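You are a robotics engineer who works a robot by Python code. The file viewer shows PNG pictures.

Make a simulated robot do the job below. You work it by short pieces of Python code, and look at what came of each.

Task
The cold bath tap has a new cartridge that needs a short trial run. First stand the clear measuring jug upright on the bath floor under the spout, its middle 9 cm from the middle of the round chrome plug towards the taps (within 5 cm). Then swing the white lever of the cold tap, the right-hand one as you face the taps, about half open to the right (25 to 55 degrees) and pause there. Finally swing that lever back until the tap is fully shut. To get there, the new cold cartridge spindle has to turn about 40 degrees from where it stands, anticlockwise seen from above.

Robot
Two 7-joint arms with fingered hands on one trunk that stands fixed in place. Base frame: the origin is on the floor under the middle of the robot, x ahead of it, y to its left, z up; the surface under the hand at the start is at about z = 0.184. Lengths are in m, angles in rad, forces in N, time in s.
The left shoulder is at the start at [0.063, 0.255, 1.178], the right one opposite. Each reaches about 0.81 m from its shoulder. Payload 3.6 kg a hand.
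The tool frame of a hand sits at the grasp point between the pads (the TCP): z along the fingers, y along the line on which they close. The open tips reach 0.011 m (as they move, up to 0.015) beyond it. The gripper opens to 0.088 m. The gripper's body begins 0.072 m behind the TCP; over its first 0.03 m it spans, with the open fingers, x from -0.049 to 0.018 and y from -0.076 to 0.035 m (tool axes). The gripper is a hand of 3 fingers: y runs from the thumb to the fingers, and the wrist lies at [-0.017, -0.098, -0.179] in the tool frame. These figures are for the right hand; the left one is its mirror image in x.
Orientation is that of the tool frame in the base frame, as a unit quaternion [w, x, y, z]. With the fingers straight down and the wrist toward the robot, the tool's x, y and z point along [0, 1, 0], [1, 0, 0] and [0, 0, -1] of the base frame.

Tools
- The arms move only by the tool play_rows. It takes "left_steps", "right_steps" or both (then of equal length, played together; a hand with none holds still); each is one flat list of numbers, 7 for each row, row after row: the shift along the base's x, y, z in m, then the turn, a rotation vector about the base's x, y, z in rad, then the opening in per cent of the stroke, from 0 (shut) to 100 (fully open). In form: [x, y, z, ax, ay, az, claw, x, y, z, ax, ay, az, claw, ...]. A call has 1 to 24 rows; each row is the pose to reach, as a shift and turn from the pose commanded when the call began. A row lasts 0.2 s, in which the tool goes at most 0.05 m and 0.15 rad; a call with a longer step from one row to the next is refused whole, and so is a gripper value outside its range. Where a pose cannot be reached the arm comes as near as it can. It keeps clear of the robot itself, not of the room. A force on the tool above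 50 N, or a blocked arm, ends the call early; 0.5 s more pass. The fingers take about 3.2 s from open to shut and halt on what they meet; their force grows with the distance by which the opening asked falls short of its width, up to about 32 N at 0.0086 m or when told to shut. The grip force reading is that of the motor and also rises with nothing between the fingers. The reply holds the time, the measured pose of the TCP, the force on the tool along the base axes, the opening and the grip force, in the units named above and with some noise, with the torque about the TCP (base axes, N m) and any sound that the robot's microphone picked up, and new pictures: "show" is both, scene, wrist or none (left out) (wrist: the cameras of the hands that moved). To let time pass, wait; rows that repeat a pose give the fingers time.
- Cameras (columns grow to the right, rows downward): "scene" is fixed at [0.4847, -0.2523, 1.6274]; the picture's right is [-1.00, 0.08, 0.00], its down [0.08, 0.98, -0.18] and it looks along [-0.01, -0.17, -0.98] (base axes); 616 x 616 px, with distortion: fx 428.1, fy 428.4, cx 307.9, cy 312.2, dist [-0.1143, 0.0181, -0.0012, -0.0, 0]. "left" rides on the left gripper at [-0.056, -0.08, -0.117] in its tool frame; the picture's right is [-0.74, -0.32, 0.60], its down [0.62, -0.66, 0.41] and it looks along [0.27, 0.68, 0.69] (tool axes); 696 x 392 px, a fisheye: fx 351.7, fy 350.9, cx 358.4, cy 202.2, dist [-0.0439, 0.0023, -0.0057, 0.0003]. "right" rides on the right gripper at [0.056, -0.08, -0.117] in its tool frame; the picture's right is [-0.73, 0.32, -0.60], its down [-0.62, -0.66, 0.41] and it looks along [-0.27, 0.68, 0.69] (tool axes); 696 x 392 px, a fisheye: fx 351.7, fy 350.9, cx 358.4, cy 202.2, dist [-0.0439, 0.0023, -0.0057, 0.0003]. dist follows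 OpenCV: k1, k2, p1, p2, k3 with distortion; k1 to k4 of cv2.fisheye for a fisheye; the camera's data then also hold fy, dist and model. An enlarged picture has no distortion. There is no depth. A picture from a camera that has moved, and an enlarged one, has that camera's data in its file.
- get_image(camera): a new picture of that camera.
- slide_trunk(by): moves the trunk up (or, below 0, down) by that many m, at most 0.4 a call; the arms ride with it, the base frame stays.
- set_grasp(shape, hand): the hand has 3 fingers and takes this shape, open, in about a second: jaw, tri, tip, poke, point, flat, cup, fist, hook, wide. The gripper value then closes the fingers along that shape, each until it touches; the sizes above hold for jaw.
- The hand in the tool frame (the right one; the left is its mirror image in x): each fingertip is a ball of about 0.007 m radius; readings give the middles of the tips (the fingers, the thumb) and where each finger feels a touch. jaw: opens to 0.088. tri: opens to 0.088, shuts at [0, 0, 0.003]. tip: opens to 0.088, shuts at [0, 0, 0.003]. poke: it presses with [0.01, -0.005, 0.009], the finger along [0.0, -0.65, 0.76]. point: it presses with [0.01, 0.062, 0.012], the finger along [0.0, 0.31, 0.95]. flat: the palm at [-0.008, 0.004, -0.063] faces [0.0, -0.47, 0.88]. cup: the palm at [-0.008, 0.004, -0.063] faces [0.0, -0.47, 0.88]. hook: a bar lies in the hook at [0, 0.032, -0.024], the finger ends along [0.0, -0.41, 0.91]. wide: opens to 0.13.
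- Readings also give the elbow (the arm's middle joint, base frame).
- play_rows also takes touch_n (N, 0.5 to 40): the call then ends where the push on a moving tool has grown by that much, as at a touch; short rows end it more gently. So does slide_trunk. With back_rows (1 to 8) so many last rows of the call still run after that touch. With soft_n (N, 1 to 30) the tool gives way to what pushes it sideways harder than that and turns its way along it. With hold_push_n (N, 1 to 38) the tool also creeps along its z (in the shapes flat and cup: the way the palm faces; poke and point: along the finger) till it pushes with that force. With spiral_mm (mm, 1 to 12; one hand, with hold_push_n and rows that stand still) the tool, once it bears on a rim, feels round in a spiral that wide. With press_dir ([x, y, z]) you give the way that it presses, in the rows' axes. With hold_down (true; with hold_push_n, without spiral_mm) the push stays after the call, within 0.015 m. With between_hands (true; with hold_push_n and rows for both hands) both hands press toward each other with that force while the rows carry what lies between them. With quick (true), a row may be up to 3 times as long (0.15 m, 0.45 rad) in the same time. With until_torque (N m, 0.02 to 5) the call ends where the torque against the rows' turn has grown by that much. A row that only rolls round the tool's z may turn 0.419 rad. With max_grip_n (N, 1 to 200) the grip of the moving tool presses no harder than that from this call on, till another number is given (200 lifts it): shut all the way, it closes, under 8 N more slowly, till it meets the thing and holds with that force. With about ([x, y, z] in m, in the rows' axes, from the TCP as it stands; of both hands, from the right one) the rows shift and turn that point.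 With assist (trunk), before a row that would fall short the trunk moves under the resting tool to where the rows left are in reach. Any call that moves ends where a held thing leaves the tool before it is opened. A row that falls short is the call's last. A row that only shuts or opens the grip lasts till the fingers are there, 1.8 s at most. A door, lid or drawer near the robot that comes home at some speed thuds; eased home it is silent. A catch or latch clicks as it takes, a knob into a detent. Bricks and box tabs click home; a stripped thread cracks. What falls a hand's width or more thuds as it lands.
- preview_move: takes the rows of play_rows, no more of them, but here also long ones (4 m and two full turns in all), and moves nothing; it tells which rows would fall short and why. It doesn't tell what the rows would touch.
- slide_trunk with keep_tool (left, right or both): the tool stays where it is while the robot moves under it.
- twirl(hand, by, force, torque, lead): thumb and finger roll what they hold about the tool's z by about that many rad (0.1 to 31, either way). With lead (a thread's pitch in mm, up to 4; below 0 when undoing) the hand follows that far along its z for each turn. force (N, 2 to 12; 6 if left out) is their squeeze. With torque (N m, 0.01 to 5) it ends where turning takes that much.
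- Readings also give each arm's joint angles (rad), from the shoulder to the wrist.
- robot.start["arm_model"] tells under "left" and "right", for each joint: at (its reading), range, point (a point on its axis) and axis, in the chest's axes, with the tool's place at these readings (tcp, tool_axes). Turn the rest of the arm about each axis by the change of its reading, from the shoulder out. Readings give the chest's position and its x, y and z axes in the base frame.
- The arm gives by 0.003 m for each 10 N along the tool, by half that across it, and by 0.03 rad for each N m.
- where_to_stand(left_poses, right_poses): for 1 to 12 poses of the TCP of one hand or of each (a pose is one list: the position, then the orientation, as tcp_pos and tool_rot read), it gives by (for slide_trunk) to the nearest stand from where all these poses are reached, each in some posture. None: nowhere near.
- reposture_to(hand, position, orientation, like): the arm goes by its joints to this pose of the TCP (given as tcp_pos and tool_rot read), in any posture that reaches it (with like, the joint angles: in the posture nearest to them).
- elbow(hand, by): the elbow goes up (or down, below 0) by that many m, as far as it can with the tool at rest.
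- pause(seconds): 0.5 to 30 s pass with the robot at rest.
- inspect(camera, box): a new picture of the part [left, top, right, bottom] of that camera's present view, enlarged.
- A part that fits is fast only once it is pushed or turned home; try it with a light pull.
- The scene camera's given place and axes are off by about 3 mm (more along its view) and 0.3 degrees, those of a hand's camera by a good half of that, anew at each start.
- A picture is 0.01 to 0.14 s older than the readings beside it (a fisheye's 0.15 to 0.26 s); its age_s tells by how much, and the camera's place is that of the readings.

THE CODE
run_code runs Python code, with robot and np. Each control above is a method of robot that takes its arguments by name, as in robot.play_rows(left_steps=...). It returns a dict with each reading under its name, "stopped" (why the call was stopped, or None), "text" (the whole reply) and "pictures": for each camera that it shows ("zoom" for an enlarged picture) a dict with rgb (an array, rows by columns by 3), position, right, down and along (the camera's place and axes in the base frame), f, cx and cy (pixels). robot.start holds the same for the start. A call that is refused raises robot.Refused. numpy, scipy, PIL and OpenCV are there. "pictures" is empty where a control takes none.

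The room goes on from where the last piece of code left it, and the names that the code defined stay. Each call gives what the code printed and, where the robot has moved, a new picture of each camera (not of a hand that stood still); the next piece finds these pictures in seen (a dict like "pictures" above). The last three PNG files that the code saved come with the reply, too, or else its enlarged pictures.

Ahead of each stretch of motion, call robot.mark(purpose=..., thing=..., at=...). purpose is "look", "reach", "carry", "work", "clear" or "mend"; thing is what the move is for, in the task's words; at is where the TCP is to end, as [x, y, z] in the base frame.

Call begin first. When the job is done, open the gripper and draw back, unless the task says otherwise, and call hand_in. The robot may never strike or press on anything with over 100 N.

Request:
begin()

```text
The code runs in /workdir/runs/start0.
t: 0.0
left_tcp_pos: [0.5019, -0.0549, 1.0168]
left_tool_rot: [-0.001, 0.708, 0.707, 0.001]
left_ft_force: [0.4, 0.2, -0.6]
left_moment: [0.0, -0.02, -0.02]
left_width: 0.0876
left_finger_force: 0.1
left_shape: jaw
left_fingertips: [[-0.0107, 0.0508, 0.0036], [0.0103, 0.0513, 0.0025], [-0.0003, -0.0511, 0.0008]]
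left_joint angles: [1.033, -0.215, -0.805, 1.667, 0.058, -2.007, 0.85]
left_elbow: [0.3157, 0.1666, 1.0122]
right_tcp_pos: [0.3077, -0.4103, 0.8292]
right_tool_rot: [-0.001, 0.707, 0.707, 0.0]
right_ft_force: [0.1, 0.0, -0.3]
right_moment: [0.0, -0.01, -0.03]
right_width: 0.0876
right_finger_force: 0.1
right_shape: jaw
right_fingertips: [[0.0107, 0.051, 0.0035], [-0.0102, 0.0508, 0.003], [0.0004, -0.0511, 0.0014]]
right_joint angles: [-0.784, 0.878, 0.483, 2.374, 0.644, -0.932, 0.447]
right_elbow: [-0.0656, -0.5021, 1.0389]
trunk travel left (down, up): [-0.322, 0.436]
chest position: [0.0473, -0.0021, 1.1791]
chest axes: [[0.9933, 0.0002, -0.1153], [0.0, 1.0, 0.0015], [0.1153, -0.0015, 0.9933]]
at 0 s; pictures: scene, right, left
```

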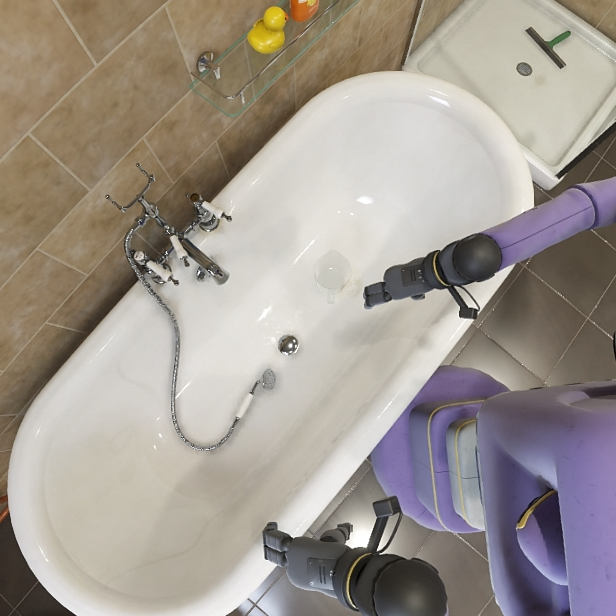

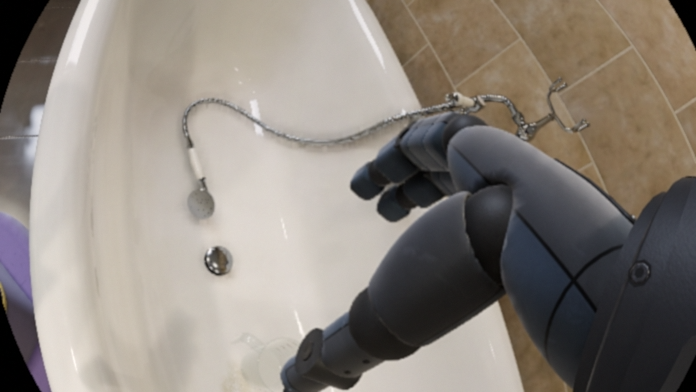

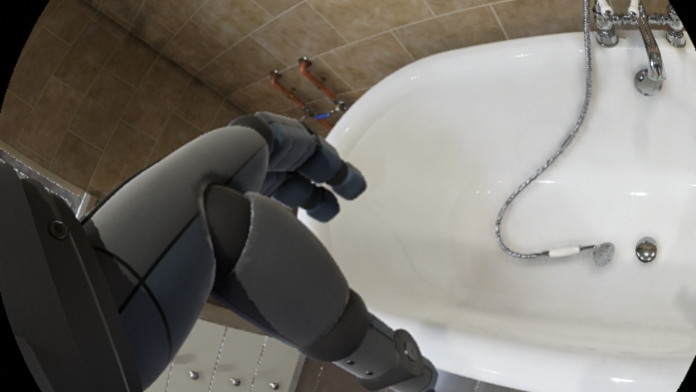

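```python
import json
print(robot.start.keys())
print(robot.start['text'])
for k,v in robot.start['pictures'].items():
    print(k,{a:(b if a!='rgb' else b.shape) for a,b in v.items()})
print(robot.start['arm_model'])
z1=robot.inspect(camera='scene',box=[110,160,250,300])
z2=robot.inspect(camera='scene',box=[260,235,380,365])
z3=robot.inspect(camera='left',box=[576,0,696,110])
for z in (z1,z2,z3):
    print(z['text']); print({a:(b if a!='rgb' else b.shape) for a,b in z['pictures']['zoom'].items()})
```

```text
dict_keys(['stopped', 'text', 't', 'left_tcp_pos', 'left_tool_rot', 'left_ft_force', 'left_moment', 'left_width', 'left_finger_force', 'left_shape', 'left_fingertips', 'left_joint angles', 'left_elbow', 'right_tcp_pos', 'right_tool_rot', 'right_ft_force', 'right_moment', 'right_width', 'right_finger_force', 'right_shape', 'right_fingertips', 'right_joint angles', 'right_elbow', 'trunk travel left (down, up)', 'chest position', 'chest axes', 'pictures', 'arm_model'])
t: 0.0
left_tcp_pos: [0.5019, -0.0549, 1.0168]
left_tool_rot: [-0.001, 0.708, 0.707, 0.001]
left_ft_force: [0.4, 0.2, -0.6]
left_moment: [0.0, -0.02, -0.02]
left_width: 0.0876
left_finger_force: 0.1
left_shape: jaw
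left_fingertips: [[-0.0107, 0.0508, 0.0036], [0.0103, 0.0513, 0.0025], [-0.0003, -0.0511, 0.0008]]
left_joint angles: [1.033, -0.215, -0.805, 1.667, 0.058, -2.007, 0.85]
left_elbow: [0.3157, 0.1666, 1.0122]
right_tcp_pos: [0.3077, -0.4103, 0.8292]
right_tool_rot: [-0.001, 0.707, 0.707, 0.0]
right_ft_force: [0.1, 0.0, -0.3]
right_moment: [0.0, -0.01, -0.03]
right_width: 0.0876
right_finger_force: 0.1
right_shape: jaw
right_fingertips: [[0.0107, 0.051, 0.0035], [-0.0102, 0.0508, 0.003], [0.0004, -0.0511, 0.0014]]
right_joint angles: [-0.784, 0.878, 0.483, 2.374, 0.644, -0.932, 0.447]
right_elbow: [-0.0656, -0.5021, 1.0389]
trunk travel left (down, up): [-0.322, 0.436]
chest position: [0.0473, -0.0021, 1.1791]
chest axes: [[0.9933, 0.0002, -0.1153], [0.0, 1.0, 0.0015], [0.1153, -0.0015, 0.9933]]
scene {'position': array([ 0.4847, -0.2523,  1.6274]), 'right': array([-0.9965,  0.0834,  0.    ]), 'down': array([ 0.0821,  0.9811, -0.1754]), 'along': array([-0.0146, -0.1748, -0.9845]), 'f': 428.1, 'cx': 307.9, 'cy': 312.2, 'fy': 428.4, 'dist': array([-0.1143,  0.0181, -0.0012, -0.    ,  0.    ]), 'model': 'radial', 'age_s': 0.113, 'rgb': (616, 616, 3)}
right {'position': array([ 0.2295, -0.3538,  0.9468]), 'right': array([ 0.321, -0.736,  0.596]), 'down': array([-0.6648, -0.6233, -0.4118]), 'along': array([ 0.6747, -0.2639, -0.6893]), 'f': 351.7, 'cx': 358.4, 'cy': 202.2, 'fy': 350.9, 'dist': array([-0.0439,  0.0023, -0.0057,  0.0003]), 'model': 'fisheye', 'age_s': 0.227, 'rgb': (392, 696, 3)}
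left {'position': array([ 0.4235, -0.1094,  1.1336]), 'right': array([-0.3195, -0.7339, -0.5994]), 'down': array([-0.6665,  0.6237, -0.4084]), 'along': array([ 0.6736,  0.269 , -0.6885]), 'f': 351.7, 'cx': 358.4, 'cy': 202.2, 'fy': 350.9, 'dist': array([-0.0439,  0.0023, -0.0057,  0.0003]), 'model': 'fisheye', 'age_s': 0.235, 'rgb': (392, 696, 3)}
{'left': {'at': [1.03271, -0.21415, -0.80547, 1.66627, 0.0576, -2.00661, 0.85067], 'range': [[-1.15192, 2.96706], [-0.40143, 2.56563], [-2.56563, 2.56563], [0.03491, 2.51327], [-2.86234, 2.86234], [-2.00713, 2.00713], [-3.00197, 3.00197]], 'point': [[0.0172, 0.1883, 0.0003], [0.0172, 0.2563, 0.0002], [0.0958, 0.2364, -0.0464], [0.2858, 0.1693, -0.1356], [0.3238, 0.0984, -0.0819], [0.3513, -0.0348, 0.059], [0.3893, -0.0348, 0.0192]], 'axis': [[-0.0002, -1.0, 0.0015], [0.5105, 0.0012, 0.8599], [-0.8402, 0.2134, 0.4985], [-0.4948, -0.6777, -0.544], [-0.1407, 0.6802, -0.7194], [-0.5433, -0.6605, -0.5182], [-0.6909, 0.0011, 0.723]], 'slides': [False, False, False, False, False, False, False], 'tcp': [0.4693, -0.0518, -0.1073], 'tool_axes': [[-0.0002, 1.0, -0.0017], [0.9932, 0.0004, 0.1167], [0.1167, -0.0017, -0.9932]]}, 'right': {'at': [-0.78453, 0.8779, 0.48276, 2.37365, 0.64403, -0.93148, 0.44663], 'range': [[-1.15192, 2.96706], [-0.40143, 2.56563], [-2.56563, 2.56563], [0.03491, 2.51327], [-2.86234, 2.86234], [-2.00713, 2.00713], [-3.00197, 3.00197]], 'point': [[0.0171, -0.1848, 0.0009], [0.0171, -0.2529, 0.001], [-0.0251, -0.3249, -0.0413], [-0.0978, -0.5018, -0.1509], [-0.0022, -0.4916, -0.1615], [0.1809, -0.4236, -0.1483], [0.2189, -0.4236, -0.188]], 'axis': [[-0.0002, -1.0, 0.0015], [-0.7094, 0.0012, 0.7048], [-0.4504, -0.7699, -0.4521], [0.1509, -0.5647, 0.8114], [0.9353, 0.3474, 0.0678], [0.3129, -0.9011, 0.3003], [0.6907,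 -0.0011, -0.7231]], 'slides': [False, False, False, False, False, False, False], 'tcp': [0.2989, -0.4071, -0.3146], 'tool_axes': [[-0.0006, 1.0, -0.0021], [0.9932, 0.0008, 0.1165], [0.1165, -0.002, -0.9932]]}}
4.17 times; it has an f, cx and cy of its own
{'position': array([ 0.4847, -0.2523,  1.6274]), 'right': array([-0.9965,  0.0834,  0.    ]), 'down': array([ 0.0821,  0.9811, -0.1754]), 'along': array([-0.0146, -0.1748, -0.9845]), 'f': 1783.7, 'cx': 857.6, 'cy': 662.4, 'age_s': 0.113, 'rgb': (616, 616, 3)}
4.71 times; it has an f, cx and cy of its own
{'position': array([ 0.4847, -0.2523,  1.6274]), 'right': array([-0.9965,  0.0834,  0.    ]), 'down': array([ 0.0821,  0.9811, -0.1754]), 'along': array([-0.0146, -0.1748, -0.9845]), 'f': 2016.7, 'cx': 250.2, 'cy': 365.7, 'age_s': 0.113, 'rgb': (616, 616, 3)}
1.09 times; it has an f, cx and cy of its own
{'position': array([ 0.4235, -0.1094,  1.1336]), 'right': array([-0.3195, -0.7339, -0.5994]), 'down': array([-0.6665,  0.6237, -0.4084]), 'along': array([ 0.6736,  0.269 , -0.6885]), 'f': 381.6, 'cx': -122.4, 'cy': 818.1, 'age_s': 0.235, 'rgb': (696, 696, 3)}
at 0 s; pictures: 002_zoom.png, 003_zoom.png, 004_zoom.png
```

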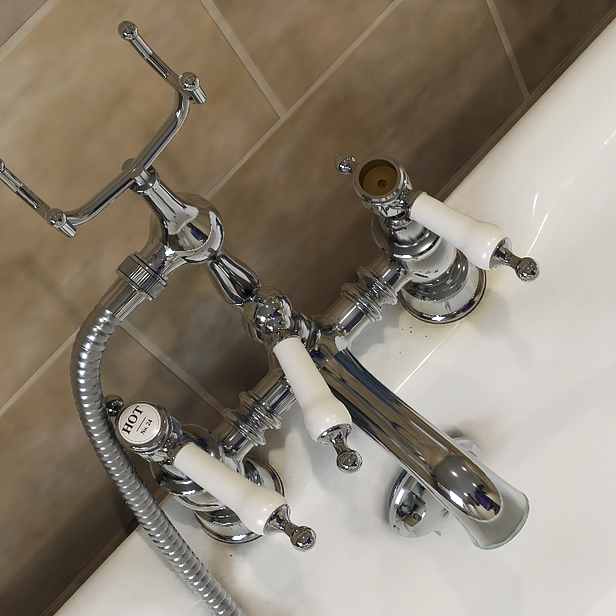

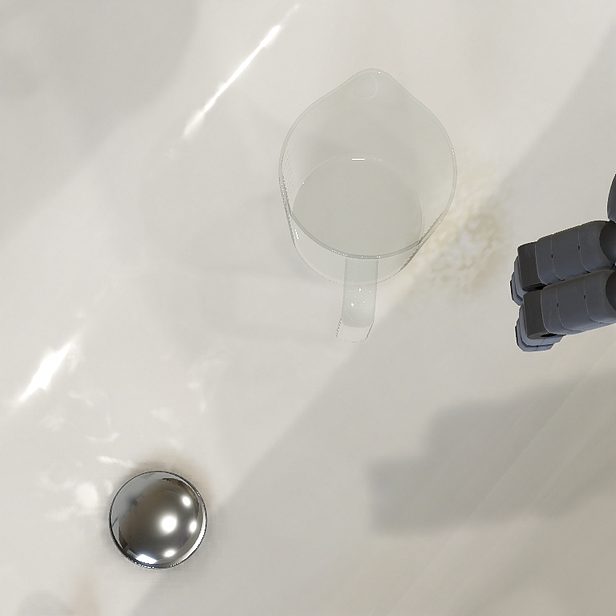

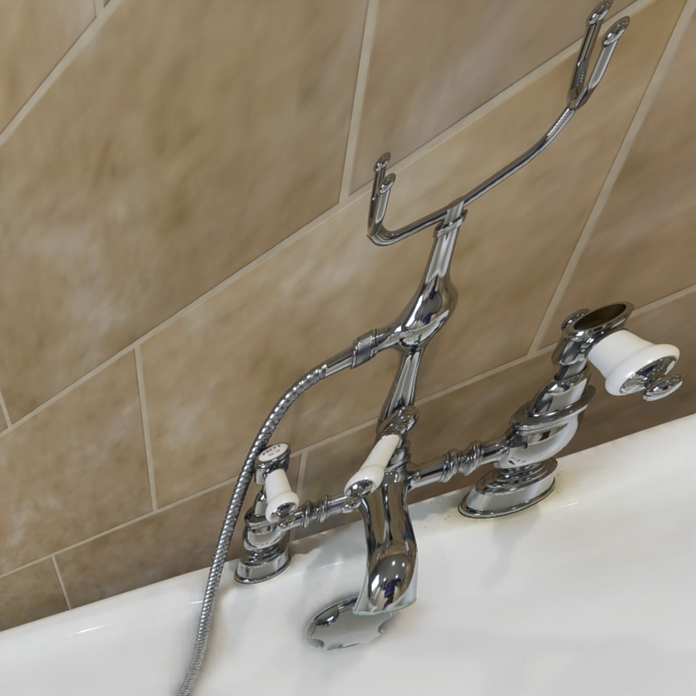

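```python
import cv2
from PIL import Image
from scipy.spatial.transform import Rotation as Rot
def cam_R(c): 
    R=np.array([c['right'],c['down'],c['along']],float).T
    u,s,vt=np.linalg.svd(R); return u@vt
def ray(c,uv):
    u,v=uv
    fy=c.get('fy',c['f'])
    K=np.array([[c['f'],0,c['cx']],[0,fy,c['cy']],[0,0,1.]])
    p=np.array([[[u,v]]],float)
    m=c.get('model')
    if m=='fisheye': n=cv2.fisheye.undistortPoints(p,K,np.array(c['dist'],float))[0,0]
    elif m=='radial': n=cv2.undistortPoints(p,K,np.array(c['dist'],float))[0,0]
    else: n=np.array([(u-c['cx'])/c['f'],(v-c['cy'])/fy])
    d=cam_R(c)@np.array([n[0],n[1],1.]); return np.array(c['position'],float),d/np.linalg.norm(d)
def proj(c,P):
    P=np.atleast_2d(np.array(P,float)); q=(P-np.array(c['position']))@cam_R(c)
    fy=c.get('fy',c['f']);K=np.array([[c['f'],0,c['cx']],[0,fy,c['cy']],[0,0,1.]])
    m=c.get('model')
    if m=='fisheye': return cv2.fisheye.projectPoints(q[None],np.zeros(3),np.zeros(3),K,np.array(c['dist'],float))[0][0]
    d=np.array(c['dist'],float) if m=='radial' else np.zeros(5)
    return cv2.projectPoints(q,np.zeros(3),np.zeros(3),K,d)[0][:,0]
def tri(*obs):
    A=np.zeros((3,3));b=np.zeros(3);rs=[ray(c,uv) for c,uv in obs]
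    for o,d in rs:
        M=np.eye(3)-np.outer(d,d);A+=M;b+=M@o
    P=np.linalg.solve(A,b)
    return P,[float(np.linalg.norm(np.cross(P-o,d))) for o,d in rs]
def onz(c,uv,z):
    o,d=ray(c,uv); return o+d*(z-o[2])/d[2]
def zoom(cam,box):
    return robot.inspect(camera=cam,box=box)['pictures']['zoom']
np.set_printoptions(precision=4,suppress=True)
Z1,Z2,Z3=[z['pictures']['zoom'] for z in (z1,z2,z3)]
S0=robot.start['pictures']
Z4=zoom('scene',[178,180,238,240])
Z5=zoom('right',[190,230,330,392])
Z6=zoom('left',[600,210,690,300])
for z in (Z4,Z5,Z6): print({a:(b if a!='rgb' else b.shape) for a,b in z.items()})
```

```text
{'position': array([ 0.4847, -0.2523,  1.6274]), 'right': array([-0.9965,  0.0834,  0.    ]), 'down': array([ 0.0821,  0.9811, -0.1754]), 'along': array([-0.0146, -0.1748, -0.9845]), 'f': 4224.3, 'cx': 1309.4, 'cy': 1331.2, 'age_s': 0.113, 'rgb': (616, 616, 3)}
{'position': array([ 0.2295, -0.3538,  0.9468]), 'right': array([ 0.321, -0.736,  0.596]), 'down': array([-0.6648, -0.6233, -0.4118]), 'along': array([ 0.6747, -0.2639, -0.6893]), 'f': 1151.4, 'cx': 743.2, 'cy': -91.7, 'age_s': 0.227, 'rgb': (696, 696, 3)}
{'position': array([ 0.4235, -0.1094,  1.1336]), 'right': array([-0.3195, -0.7339, -0.5994]), 'down': array([-0.6665,  0.6237, -0.4084]), 'along': array([ 0.6736,  0.269 , -0.6885]), 'f': 900.4, 'cx': -762.1, 'cy': 120.1, 'age_s': 0.235, 'rgb': (696, 696, 3)}
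at 0 s; pictures: 005_zoom.png, 006_zoom.png, 007_zoom.png
```

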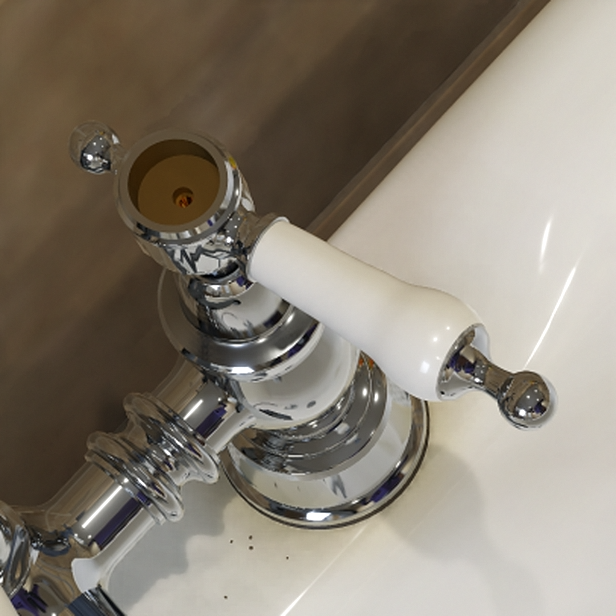

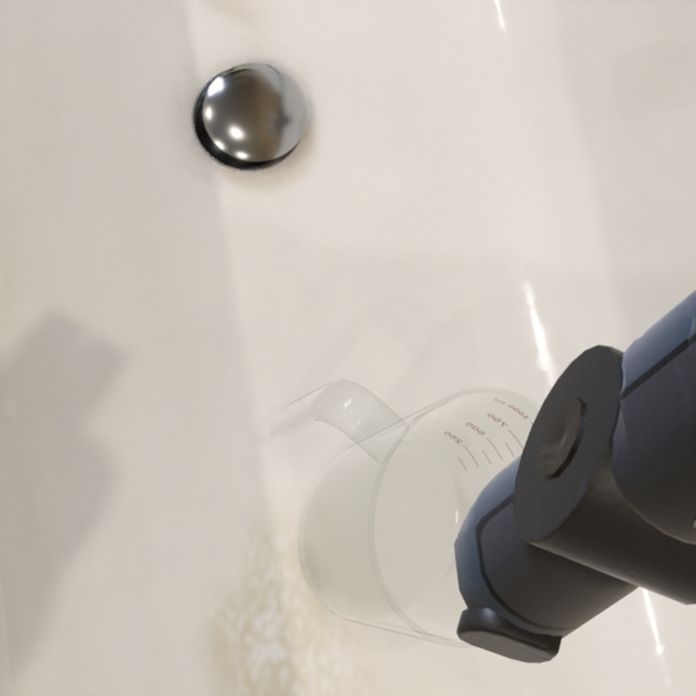

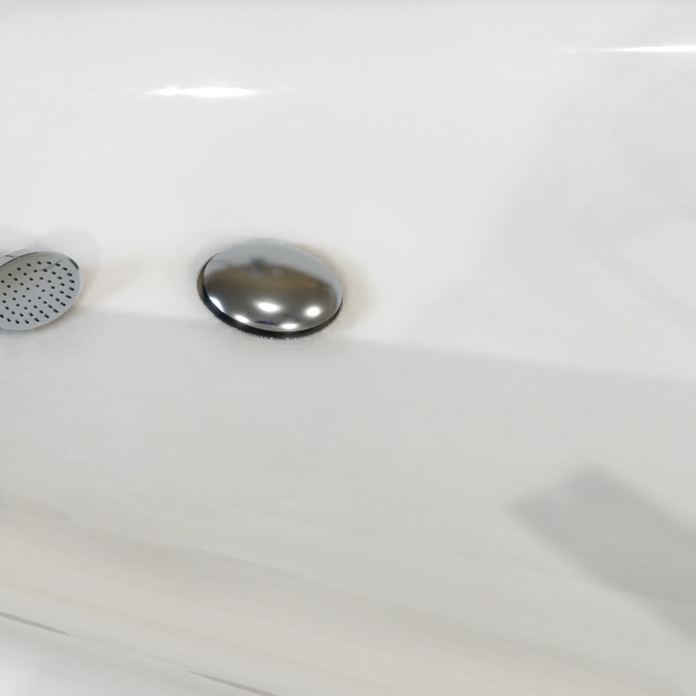

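```python
print('plug',tri((Z2,(157.5,518)),(Z5,(255,114)),(Z6,(273,286))))
print('cold ball',tri((Z1,(527,268)),(Z3,(662,388))), tri((Z4,(527,400)),(Z3,(662,388))))
print('cold hub top',tri((Z4,(177,183)),(Z3,(603,316))))
print('cold back ball',tri((Z4,(95,147)),(Z3,(577,321))))
print('hot top',tri((Z1,(139,423)),(Z3,(273,451))))
print('hot ball',tri((Z1,(303,538)),(Z3,(286,520))))
print('div ball',tri((Z1,(349,461)),(Z3,(351,504))))
print('spout',tri((Z1,(497,520)),(Z3,(385,605))))
print('cold base',tri((Z1,(441,279)),(Z3,(507,497))))
print('hot base',tri((Z1,(240,500)),(Z3,(262,569))))
print('cradle1',tri((Z1,(128,30)),(Z3,(601,10))))
print('cradle2',tri((Z1,(189,82)),(Z3,(619,26))))
print('cradle3',tri((Z1,(56,217)),(Z3,(390,180))))
Z7=zoom('scene',[305,243,359,308])
Z8=zoom('left',[662,0,696,34])
Z9=zoom('right',[222,325,300,392])
for z in (Z7,Z8,Z9): print({a:(b if a!='rgb' else b.shape) for a,b in z.items()})
```

```text
plug (array([ 0.5386, -0.4017,  0.2039]), [0.0005708771583642417, 0.0024138402105222203, 0.0029380589565883223])
cold ball (array([ 0.6289, -0.6337,  0.74  ]), [0.0017566057930664626, 0.0017566057930664515]) (array([ 0.6286, -0.6328,  0.7407]), [0.0016699071812258106, 0.001669907181225964])
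cold hub top (array([ 0.7009, -0.6849,  0.7525]), [0.0012978494569405754, 0.0012978494569406368])
cold back ball (array([ 0.7216, -0.7008,  0.7409]), [0.001177620639086077, 0.0011776206390861034])
hot top (array([ 0.8268, -0.5595,  0.7564]), [0.0017577667706321967, 0.0017577667706321122])
hot ball (array([ 0.7487, -0.4952,  0.746 ]), [0.0018620894351832904, 0.0018620894351832951])
div ball (array([ 0.7296, -0.5406,  0.7253]), [0.001812672322486161, 0.001812672322486056])
spout (array([ 0.6695, -0.5282,  0.6347]), [0.00041941083940984496, 0.0004194108394099144])
cold base (array([ 0.7016, -0.6882,  0.6076]), [0.0010436372393963608, 0.0010436372393962407])
hot base (array([ 0.8258, -0.56  ,  0.6078]), [0.0013143261258703254, 0.001314326125870435])
cradle1 (array([ 0.7704, -0.686 ,  0.9074]), [0.0018861293867528882, 0.0018861293867528533])
cradle2 (array([ 0.7435, -0.6587,  0.9086]), [0.001534919885316209, 0.001534919885316123])
cradle3 (array([ 0.8019, -0.6016,  0.9072]), [0.0014263739126666114, 0.001426373912666455])
{'position': array([ 0.4847, -0.2523,  1.6274]), 'right': array([-0.9965,  0.0834,  0.    ]), 'down': array([ 0.0821,  0.9811, -0.1754]), 'along': array([-0.0146, -0.1748, -0.9845]), 'f': 4039.1, 'cx': 79.2, 'cy': 655.1, 'age_s': 0.113, 'rgb': (616, 616, 3)}
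{'position': array([ 0.4235, -0.1094,  1.1336]), 'right': array([-0.3195, -0.7339, -0.5994]), 'down': array([-0.6665,  0.6237, -0.4084]), 'along': array([ 0.6736,  0.269 , -0.6885]), 'f': 529.2, 'cx': -438.9, 'cy': 1134.6, 'age_s': 0.235, 'rgb': (696, 696, 3)}
{'position': array([ 0.2295, -0.3538,  0.9468]), 'right': array([ 0.321, -0.736,  0.596]), 'down': array([-0.6648, -0.6233, -0.4118]), 'along': array([ 0.6747, -0.2639, -0.6893]), 'f': 2363.9, 'cx': 1112.0, 'cy': -866.7, 'age_s': 0.227, 'rgb': (696, 696, 3)}
at 0 s; pictures: 008_zoom.png, 009_zoom.png, 010_zoom.png
```

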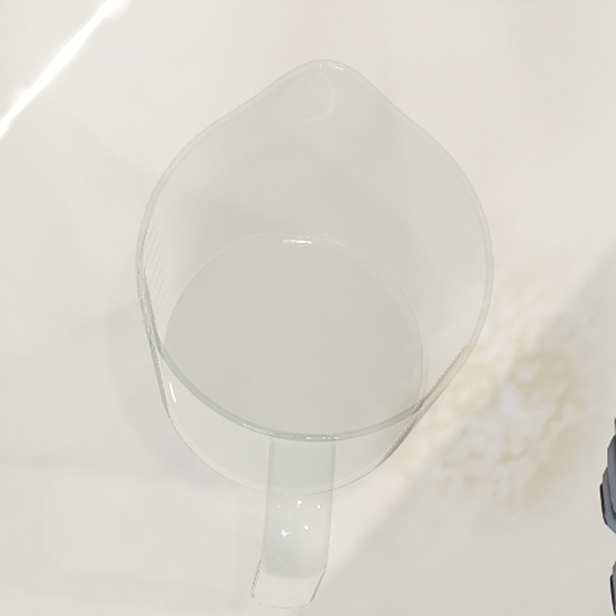

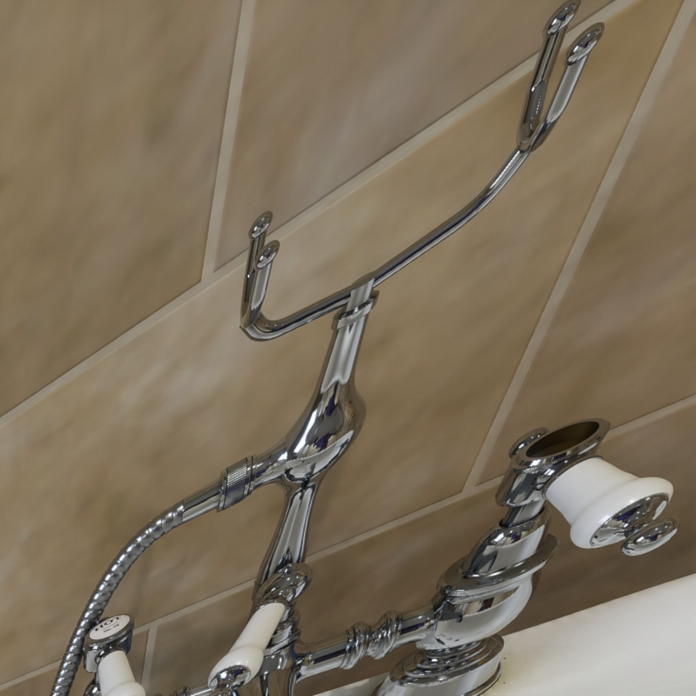

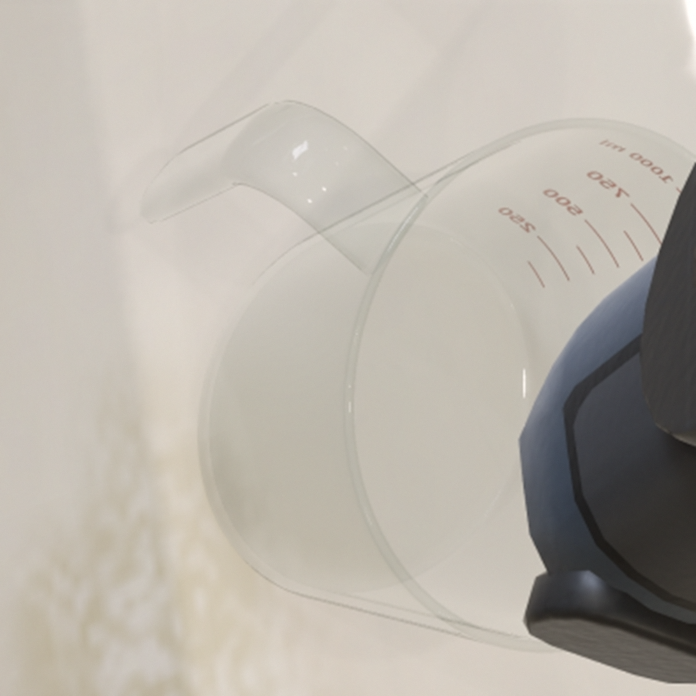

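```python
from scipy.optimize import least_squares
def fitcircle(obs,x0):
    def f(x):
        return [np.linalg.norm(onz(c,uv,x[2])[:2]-x[:2])-x[3] for c,pts in obs for uv in pts]
    r=least_squares(f,x0); return r.x,np.abs(r.fun).max()
rim7=[(137,270),(146,215),(170,165),(470,185),(490,240),(492,280),(480,325),(420,408),(370,432),(310,440),(250,427),(200,397),(160,347),(142,300)]
rim9=[(345,400),(350,340),(370,278),(418,196),(480,146),(540,123),(600,118),(660,138),(353,470),(378,540),(418,600),(470,634),(530,650)]
rim,e=fitcircle([(Z7,rim7),(Z9,rim9)],[0.38,-0.6,0.33,0.06]);print(rim,e)
b7=[(295,237),(425,360),(165,345),(400,295),(350,252),(230,250),(190,285)]
b9=[(207,430),(222,350),(222,510),(525,385),(500,290),(440,232)]
bas,e=fitcircle([(Z7,b7),(Z9,b9)],[0.38,-0.6,0.2,0.05]);print(bas,e)
print('spout',onz(Z7,(322,61),rim[2]))
print('handle root', tri((Z7,(270,440)),(Z9,(424,195))), tri((Z7,(335,442)),(Z9,(370,272))))
print('handle end', tri((Z7,(252,598)),(Z9,(160,172))), tri((Z7,(308,605)),(Z9,(148,222))))
print('handle bend', tri((Z7,(262,560)),(Z9,(275,102))), tri((Z7,(326,568)),(Z9,(232,184))))
def enh(im,lo=150,hi=240):
    return np.clip((im.astype(float)-lo)/(hi-lo)*255,0,255).astype(np.uint8)
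Image.fromarray(enh(Z7['rgb'],175,240)).resize((1000,1000)).save('a.png')
Image.fromarray(enh(Z9['rgb'],160,220)).resize((1000,1000)).save('b.png')
```

```text
[ 0.3776 -0.6026  0.3395  0.0585] 0.0022677406820387283
[ 0.3771 -0.6066  0.1974  0.0478] 0.0012780658600053466
spout [ 0.3684 -0.6742  0.3395]
handle root (array([ 0.3967, -0.5494,  0.3267]), [0.00047063835941239096, 0.00047063835941225555]) (array([ 0.3755, -0.5465,  0.3276]), [0.0007206733274119847, 0.0007206733274118864])
handle end (array([ 0.4   , -0.519 ,  0.1988]), [0.00251641461793387, 0.002516414617934055]) (array([ 0.3818, -0.5132,  0.228 ]), [0.0012903513606918311, 0.0012903513606917763])
handle bend (array([ 0.402 , -0.5112,  0.307 ]), [0.002499001462668997, 0.002499001462669169]) (array([ 0.3808, -0.5091,  0.3094]), [0.00027291682065203624, 0.0002729168206522694])
at 0 s; pictures: a.png, b.png
```

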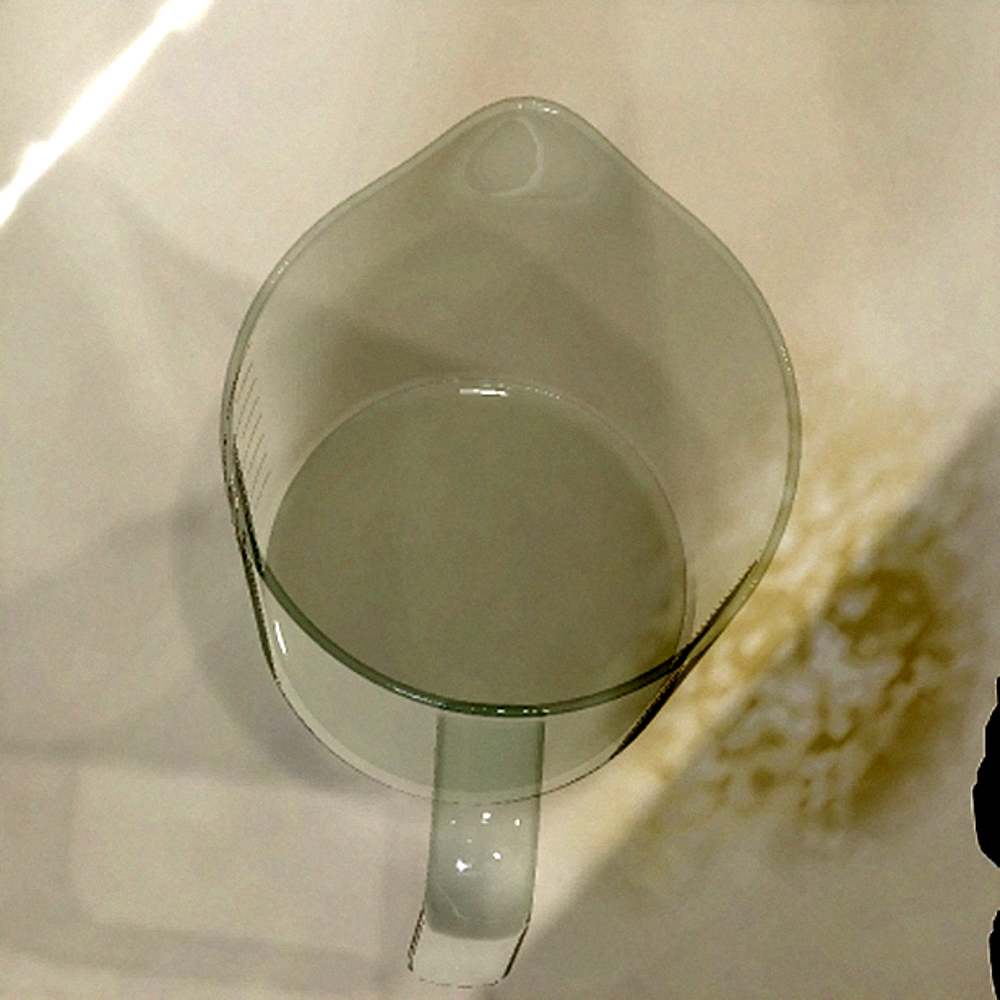

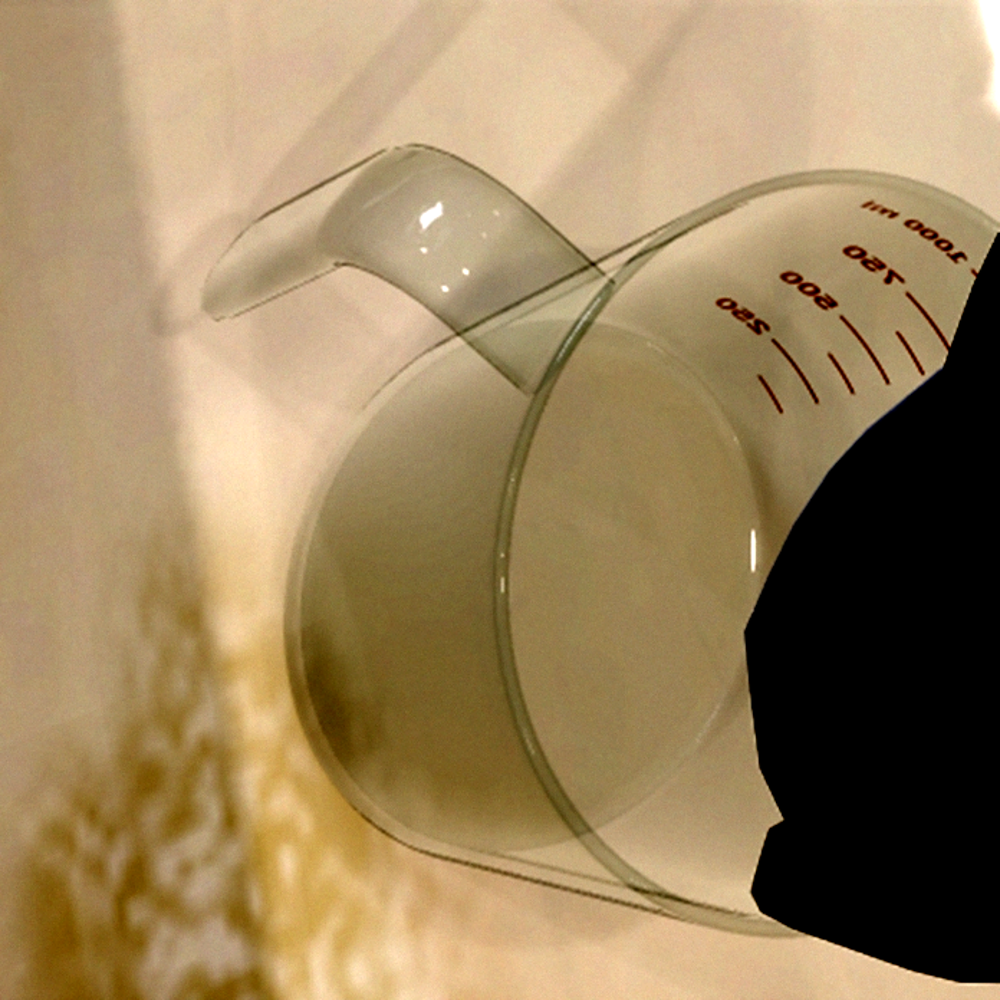

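```python
plug=np.array([0.5386,-0.4017]); tapmid=np.array([0.7638,-0.6232])
n2=(tapmid-plug)/np.linalg.norm(tapmid-plug); a2=np.array([-n2[1],n2[0]])
def tub(P): d=np.array(P)[:2]-plug; return np.array([d@n2,d@a2,P[2]])
tgt=plug+0.09*n2; print(n2,a2,tgt)
sc=S0['scene']
for uv in [(440,366),(372,456),(500,290),(300,545),(250,160),(100,322),(415,345),(345,440)]:
    print(uv,tub(onz(sc,uv,0.6)))
print('shower head',tub(onz(sc,(269,379),0.21)))
R0=np.array([[0,1,0],[1,0,0],[0,0,-1.]]).T
def Rtool(yaw,pitch=0):
    # yaw: heading of tool y (deg); pitch>0: fingers lean forward
    return Rot.from_euler('z',yaw,degrees=True).as_matrix()@Rot.from_euler('y',-pitch,degrees=True).as_matrix()@R0
def quat(R):
    x,y,z,w=Rot.from_matrix(R).as_quat(); return [w,x,y,z]
def Rq(q): return Rot.from_quat([q[1],q[2],q[3],q[0]]).as_matrix()
def pose(p,R): return [float(v) for v in p]+[float(v) for v in quat(R)]
def hd(y): return np.array([np.cos(np.radians(y)),np.sin(np.radians(y))])
jug=np.array([0.3776,-0.6035])
for side in (-1,1):
  for y1,y2 in [(-45,-25),(-30,-20),(-10,-10),(0,0)]:
    p1=np.r_[jug+side*0.056*hd(y1),0.315];p2=np.r_[tgt+side*0.056*hd(y2),0.315]
    r=robot.where_to_stand(right_poses=[pose(p1,Rtool(y1)),pose(p2,Rtool(y2))])
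    print(side,y1,y2,r['text'])
```

```text
[ 0.7129 -0.7012] [0.7012 0.7129] [ 0.6028 -0.4648]
(440, 366) [-0.3559 -0.1745  0.6   ]
(372, 456) [-0.3594  0.0946  0.6   ]
(500, 290) [-0.3623 -0.425   0.6   ]
(300, 545) [-0.3596  0.3574  0.6   ]
(250, 160) [ 0.353  -0.2883  0.6   ]
(100, 322) [0.3568 0.2791 0.6   ]
(415, 345) [-0.2774 -0.1759  0.6   ]
(345, 440) [-0.2872  0.106   0.6   ]
shower head [-0.0259  0.1276  0.21  ]
-1 -45 -25 by: -0.3
-1 -30 -20 by: -0.3
-1 -10 -10 by: -0.3
-1 0 0 by: -0.3
1 -45 -25 by: -0.3
1 -30 -20 by: -0.3
1 -10 -10 by: -0.3
1 0 0 by: None
at 0 s; pictures: scene
```

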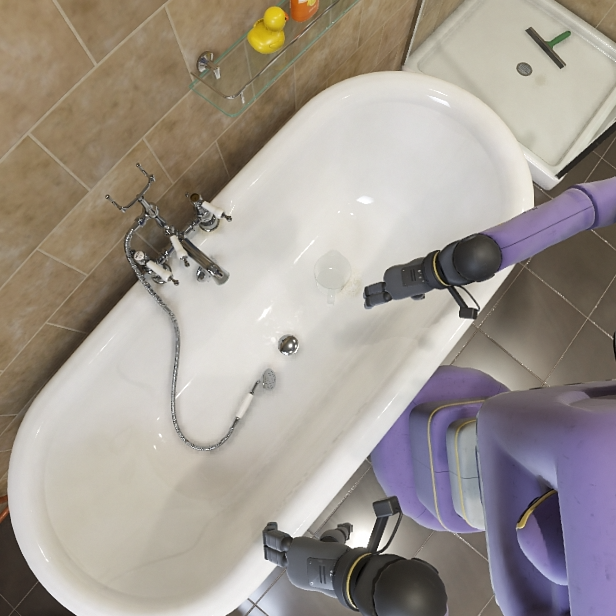

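```python
AM=robot.start['arm_model']
robot.mark(purpose='reach',thing='clear measuring jug',at=[0.335,-0.567,0.315])
r=robot.slide_trunk(by=-0.15)
print(r['text'])
```

```text
t: 3.0
left_tcp_pos: [0.5025, -0.0548, 0.8669]
left_tool_rot: [-0.002, 0.707, 0.707, 0.003]
left_ft_force: [0.0, 0.3, 0.2]
left_moment: [-0.01, 0.05, -0.01]
left_width: 0.0876
left_finger_force: 0.0
left_shape: jaw
left_fingertips: [[-0.0107, 0.0508, 0.0036], [0.0103, 0.0513, 0.0025], [-0.0003, -0.0511, 0.0008]]
left_joint angles: [1.484, -0.003, -1.189, 1.852, 0.593, -2.021, 1.405]
left_elbow: [0.4146, 0.2276, 0.9303]
right_tcp_pos: [0.3098, -0.4091, 0.6798]
right_tool_rot: [-0.003, 0.707, 0.707, 0.0]
right_ft_force: [0.1, -0.2, -0.5]
right_moment: [-0.01, 0.03, 0.03]
right_width: 0.0876
right_finger_force: 0.0
right_shape: jaw
right_fingertips: [[0.0107, 0.051, 0.0035], [-0.0102, 0.0508, 0.003], [0.0004, -0.0511, 0.0014]]
right_joint angles: [-0.792, 0.648, 0.623, 2.468, 0.714, -0.92, 0.229]
right_elbow: [-0.0736, -0.4551, 0.8866]
trunk travel left (down, up): [-0.172, 0.586]
chest position: [0.1023, -0.0011, 1.0305]
chest axes: [[0.9661, 0.0003, -0.2583], [0.0, 1.0, 0.0012], [0.2583, -0.0012, 0.9661]]
at 3 s; pictures: scene, right, left
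```

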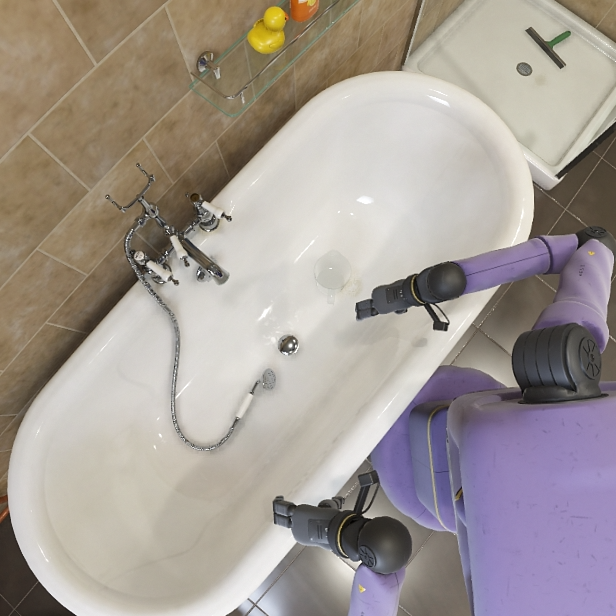

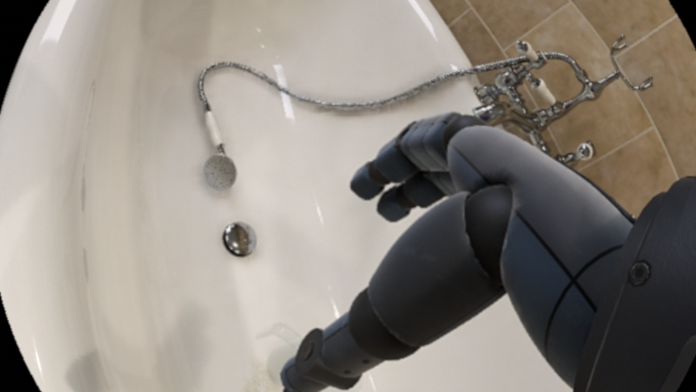

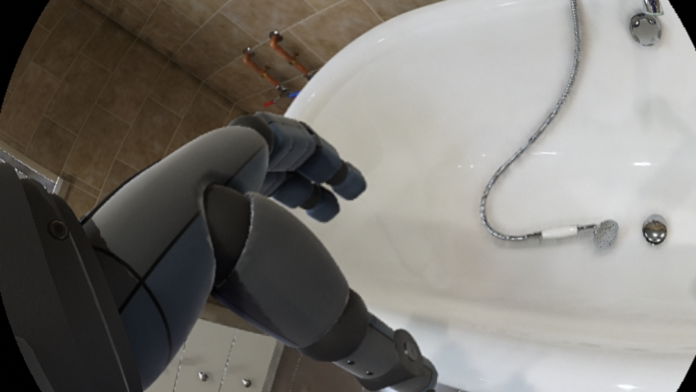

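```python
def fk(q,chest_p,chest_ax,hand='right'):
    m=AM[hand];T=np.eye(4);pts=[]
    for i in range(7):
        p=np.array(m['point'][i]);ax=np.array(m['axis'][i]);ax=ax/np.linalg.norm(ax)
        pts.append(T[:3,:3]@p+T[:3,3])
        R=Rot.from_rotvec(ax*(q[i]-m['at'][i])).as_matrix()
        M=np.eye(4);M[:3,:3]=R;M[:3,3]=p-R@p;T=T@M
    tcp=T[:3,:3]@np.array(m['tcp'])+T[:3,3];Rt=T[:3,:3]@np.array(m['tool_axes']).T
    C=np.array(chest_ax).T
    return C@tcp+chest_p,C@Rt,np.array([C@p+chest_p for p in pts])
p,R,pts=fk(r['right_joint angles'],np.array(r['chest position']),r['chest axes']);print(p,R,pts)
def ik(p,R,cp,ca,q0,hand='right'):
    rg=np.array(AM[hand]['range']);q0=np.clip(q0,rg[:,0]+1e-3,rg[:,1]-1e-3)
    def f(q):
        pp,RR,_=fk(q,cp,ca,hand)
        return np.r_[pp-p,0.3*Rot.from_matrix(RR@R.T).as_rotvec(),0.003*(q-q0)]
    s=least_squares(f,q0,bounds=(rg[:,0],rg[:,1]));return s.x,np.linalg.norm(s.fun[:6])
def rimclear(pts):
    best=9
    for a,b in ((pts[1],pts[3]),(pts[3],pts[5]),(pts[4],pts[5])):
        for t in np.linspace(0,1,20):
            q=tub(a+(b-a)*t); best=min(best,np.hypot(max(0,abs(q[0]+0.32)-0.04),max(0,q[2]-0.6)))
    return best
cp=np.array([0.155,0,0.882]);th=np.radians(23.3);ca=[[np.cos(th),0,-np.sin(th)],[0,1,0],[np.sin(th),0,np.cos(th)]]
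for side in (-1,1):
  for y1,y2 in [(-60,-30),(-45,-25),(-30,-25),(-10,-10)]:
    q=np.array(r['right_joint angles'])
    out=[]
    for c,y,z in [(jug,y1,0.5),(jug,y1,0.4),(jug,y1,0.315),(tgt,y2,0.315)]:
        P=np.r_[c+side*0.056*hd(y),z]
        q,e=ik(P,Rtool(y),cp,ca,q);_,_,pts=fk(q,cp,ca)
        if z<0.35: print(side,y,q.round(2),round(e,4),'elbow',tub(pts[3]).round(3),'clear',round(rimclear(pts),3))
```

```text
[ 0.3077 -0.408   0.6832] [[-0.001   1.     -0.0039]
 [ 1.      0.001   0.0021]
 [ 0.0021 -0.0039 -1.    ]] [[ 0.1191 -0.1859  1.0267]
 [ 0.1191 -0.254   1.0267]
 [ 0.0543 -0.3104  0.9897]
 [-0.0762 -0.4559  0.8877]
 [ 0.0181 -0.4608  0.8666]
 [ 0.2106 -0.4252  0.8624]
 [ 0.2435 -0.425   0.8184]]
-1 -60 [-0.11  0.29  0.44  1.61 -0.04 -0.78  0.9 ] 0.0 elbow [-0.381 -0.309  0.606] clear 0.0
-1 -30 [ 0.37  0.33  0.06  1.37  0.01 -0.78  0.57] 0.0 elbow [-0.28  -0.214  0.581] clear 0.0
-1 -45 [-0.19  0.36  0.46  1.57  0.24 -0.6   0.55] 0.0 elbow [-0.378 -0.336  0.623] clear 0.0
-1 -25 [ 0.36  0.32  0.12  1.36  0.11 -0.75  0.37] 0.0 elbow [-0.284 -0.213  0.58 ] clear 0.0
-1 -30 [-0.27  0.52  0.39  1.48  0.64 -0.42  0.17] 0.0 elbow [-0.353 -0.371  0.653] clear 0.0
-1 -25 [ 0.37  0.27  0.18  1.36  0.1  -0.75  0.29] 0.0001 elbow [-0.291 -0.204  0.576] clear 0.0
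-1 -10 [-0.21  0.56  0.48  1.29  1.41 -0.54 -0.88] 0.0001 elbow [-0.333 -0.368  0.651] clear 0.015
-1 -10 [ 0.4   0.24  0.36  1.3   0.44 -0.76 -0.34] 0.0001 elbow [-0.289 -0.194  0.575] clear 0.0
1 -60 [ 0.13  0.56  0.36  1.2   0.18 -0.68  0.82] 0.0 elbow [-0.274 -0.308  0.62 ] clear 0.021
1 -30 [ 0.82  0.39 -0.02  0.73  0.14 -0.58  0.39] 0.0001 elbow [-0.181 -0.136  0.624] clear 0.094
1 -45 [ 0.11  0.63  0.3   1.17  0.44 -0.54  0.49] 0.0 elbow [-0.266 -0.32   0.632] clear 0.035
1 -25 [ 0.83  0.4  -0.03  0.72  0.26 -0.55  0.24] 0.0001 elbow [-0.178 -0.137  0.626] clear 0.097
1 -30 [ 0.09  0.72  0.18  1.12  0.82 -0.43  0.08] 0.0001 elbow [-0.25  -0.332  0.648] clear 0.057
1 -25 [ 0.83  0.4  -0.03  0.71  0.26 -0.55  0.24] 0.0001 elbow [-0.178 -0.137  0.626] clear 0.097
1 -10 [ 0.14  0.7   0.24  1.04  1.32 -0.54 -0.74] 0.0001 elbow [-0.245 -0.322  0.643] clear 0.055
1 -10 [ 0.86  0.4   0.01  0.65  0.6  -0.54 -0.32] 0.0001 elbow [-0.171 -0.132  0.632] clear 0.105
at 3 s; pictures: none, as the robot has not moved
```

```python
def ik_e(p,R,cp,ca,q0,ez,hand='right'):
    rg=np.array(AM[hand]['range']);q0=np.clip(q0,rg[:,0]+1e-3,rg[:,1]-1e-3)
    def f(q):
        pp,RR,pts=fk(q,cp,ca,hand)
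        return np.r_[pp-p,0.3*Rot.from_matrix(RR@R.T).as_rotvec(),0.1*(pts[3][2]-ez),0.001*(q-q0)]
    s=least_squares(f,q0,bounds=(rg[:,0],rg[:,1]));return s.x,np.linalg.norm(s.fun[:6])
for side in (-1,1):
  for c,y in [(jug,-45),(jug,-25),(jug,-8),(tgt,-25),(tgt,-8)]:
    q=np.array([0.1,0.7,0.2,1.1,0.8,-0.4,0.1])
    for ez in (0.66,0.70,0.74):
        P=np.r_[c+side*0.056*hd(y),0.318]
        q,e=ik_e(P,Rtool(y),cp,ca,q,ez);_,_,pts=fk(q,cp,ca)
        print(side,y,q.round(2),round(e,4),'elbow',tub(pts[3]).round(3),'clear',round(rimclear(pts),3))
cur_p=np.array(r['right_tcp_pos']);cur_R=Rq(r['right_tool_rot'])
P=np.r_[jug+0.056*hd(-15),0.62]
pv=robot.preview_move(right_steps=list(P-cur_p)+list(Rot.from_matrix(Rtool(-15)@cur_R.T).as_rotvec())+[60])
print(pv)
```

```text
-1 -45 [-0.28  0.57  0.26  1.58  0.11 -0.56  0.98] 0.0 elbow [-0.344 -0.376  0.659] clear 0.006
-1 -45 [-0.33  0.82  0.03  1.58 -0.08 -0.56  1.49] 0.0 elbow [-0.291 -0.399  0.699] clear 0.051
-1 -45 [-0.26  1.09 -0.32  1.58 -0.25 -0.61  2.01] 0.0 elbow [-0.227 -0.396  0.739] clear 0.102
-1 -25 [-0.29  0.56  0.39  1.45  0.85 -0.39 -0.06] 0.0 elbow [-0.345 -0.378  0.66 ] clear 0.007
-1 -25 [-0.36  0.77  0.18  1.45  0.54 -0.24  0.53] 0.0 elbow [-0.306 -0.402  0.698] clear 0.045
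-1 -25 [-0.38  0.99 -0.08  1.45 -0.31 -0.21  1.66] 0.0001 elbow [-0.256 -0.408  0.734] clear 0.09
-1 -8 [-0.23  0.6   0.45  1.28  1.49 -0.53 -0.93] 0.0 elbow [-0.326 -0.375  0.66 ] clear 0.024
-1 -8 [-0.32  0.81  0.2   1.28  1.83 -0.29 -0.99] 0.0 elbow [-0.291 -0.399  0.699] clear 0.061
-1 -8 [-0.35  1.   -0.05  1.28  2.72 -0.13 -1.63] 0.0001 elbow [-0.251 -0.405  0.731] clear 0.099
-1 -25 [ 0.53  0.83 -0.7   1.37  0.12 -0.68  1.25] 0.0 elbow [-0.177 -0.272  0.658] clear 0.116
-1 -25 [ 0.84  0.96 -1.24  1.37  0.09 -0.66  1.65] 0.0 elbow [-0.131 -0.258  0.698] clear 0.168
-1 -25 [ 1.26  0.96 -1.9   1.37  0.05 -0.64  2.07] 0.0 elbow [-0.094 -0.221  0.738] clear 0.207
-1 -8 [ 0.46  0.84 -0.54  1.3   0.46 -0.45  0.61] 0.0 elbow [-0.184 -0.284  0.658] clear 0.111
-1 -8 [ 0.71  0.99 -1.05  1.3   0.24 -0.37  1.17] 0.0 elbow [-0.141 -0.277  0.698] clear 0.163
-1 -8 [ 1.14  1.03 -1.74  1.3  -0.12 -0.35  1.88] 0.0 elbow [-0.103 -0.247  0.736] clear 0.203
1 -45 [ 0.06  0.78  0.09  1.18  0.41 -0.48  0.8 ] 0.0 elbow [-0.245 -0.342  0.659] clear 0.069
1 -45 [ 0.09  0.99 -0.27  1.18  0.27 -0.41  1.3 ] 0.0 elbow [-0.206 -0.354  0.699] clear 0.122
1 -45 [ 0.35  1.18 -0.86  1.18  0.02 -0.37  1.95] 0.0 elbow [-0.161 -0.343  0.737] clear 0.172
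1 -25 [ 0.08  0.78  0.1   1.12  0.98 -0.38 -0.03] 0.0 elbow [-0.24 -0.34  0.66] clear 0.072
1 -25 [ 0.11  0.99 -0.27  1.12  0.87 -0.2   0.43] 0.0 elbow [-0.204 -0.352  0.698] clear 0.123
1 -25 [ 0.27  1.14 -0.69  1.12  0.04 -0.11  1.55] 0.0002 elbow [-0.171 -0.347  0.728] clear 0.163
1 -8 [ 0.12  0.79  0.11  1.05  1.48 -0.47 -0.76] 0.0 elbow [-0.233 -0.335  0.659] clear 0.076
1 -8 [ 0.15  1.   -0.3   1.05  1.93 -0.25 -0.84] 0.0 elbow [-0.198 -0.347  0.698] clear 0.127
1 -8 [ 0.3   1.13 -0.71  1.05  2.86 -0.13 -1.51] 0.0002 elbow [-0.169 -0.342  0.725] clear 0.164
1 -25 [ 0.92  0.63 -0.74  0.74  0.48 -0.47  0.73] 0.0 elbow [-0.143 -0.166  0.657] clear 0.137
1 -25 [ 1.18  0.72 -1.53  0.74  0.61 -0.34  1.27] 0.0 elbow [-0.109 -0.158  0.697] clear 0.177
1 -25 [ 1.48  0.63 -2.39  0.74  0.41 -0.2   2.16] 0.0001 elbow [-0.091 -0.116  0.731] clear 0.204
1 -8 [ 0.93  0.61 -0.68  0.66  0.97 -0.39 -0.03] 0.0 elbow [-0.142 -0.159  0.658] clear 0.138
1 -8 [ 1.2   0.71 -1.56  0.66  1.32 -0.16  0.35] 0.0 elbow [-0.109 -0.152  0.697] clear 0.177
1 -8 [ 1.49  0.58 -2.57  0.67  1.79  0.13  0.7 ] 0.0002 elbow [-0.094 -0.105  0.729] clear 0.202
{'stopped': None, 'text': 'every row is in reach\nright fingertips at the last pose, as now bent (base frame): [[0.482, -0.621, 0.619], [0.477, -0.64, 0.619], [0.381, -0.604, 0.62]]', 'every row is in reach': '', 'right fingertips at the last pose, as now bent (base frame)': [[0.482, -0.621, 0.619], [0.477, -0.64, 0.619], [0.381, -0.604, 0.62]], 'pictures': {}}
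at 3 s; pictures: scene
```

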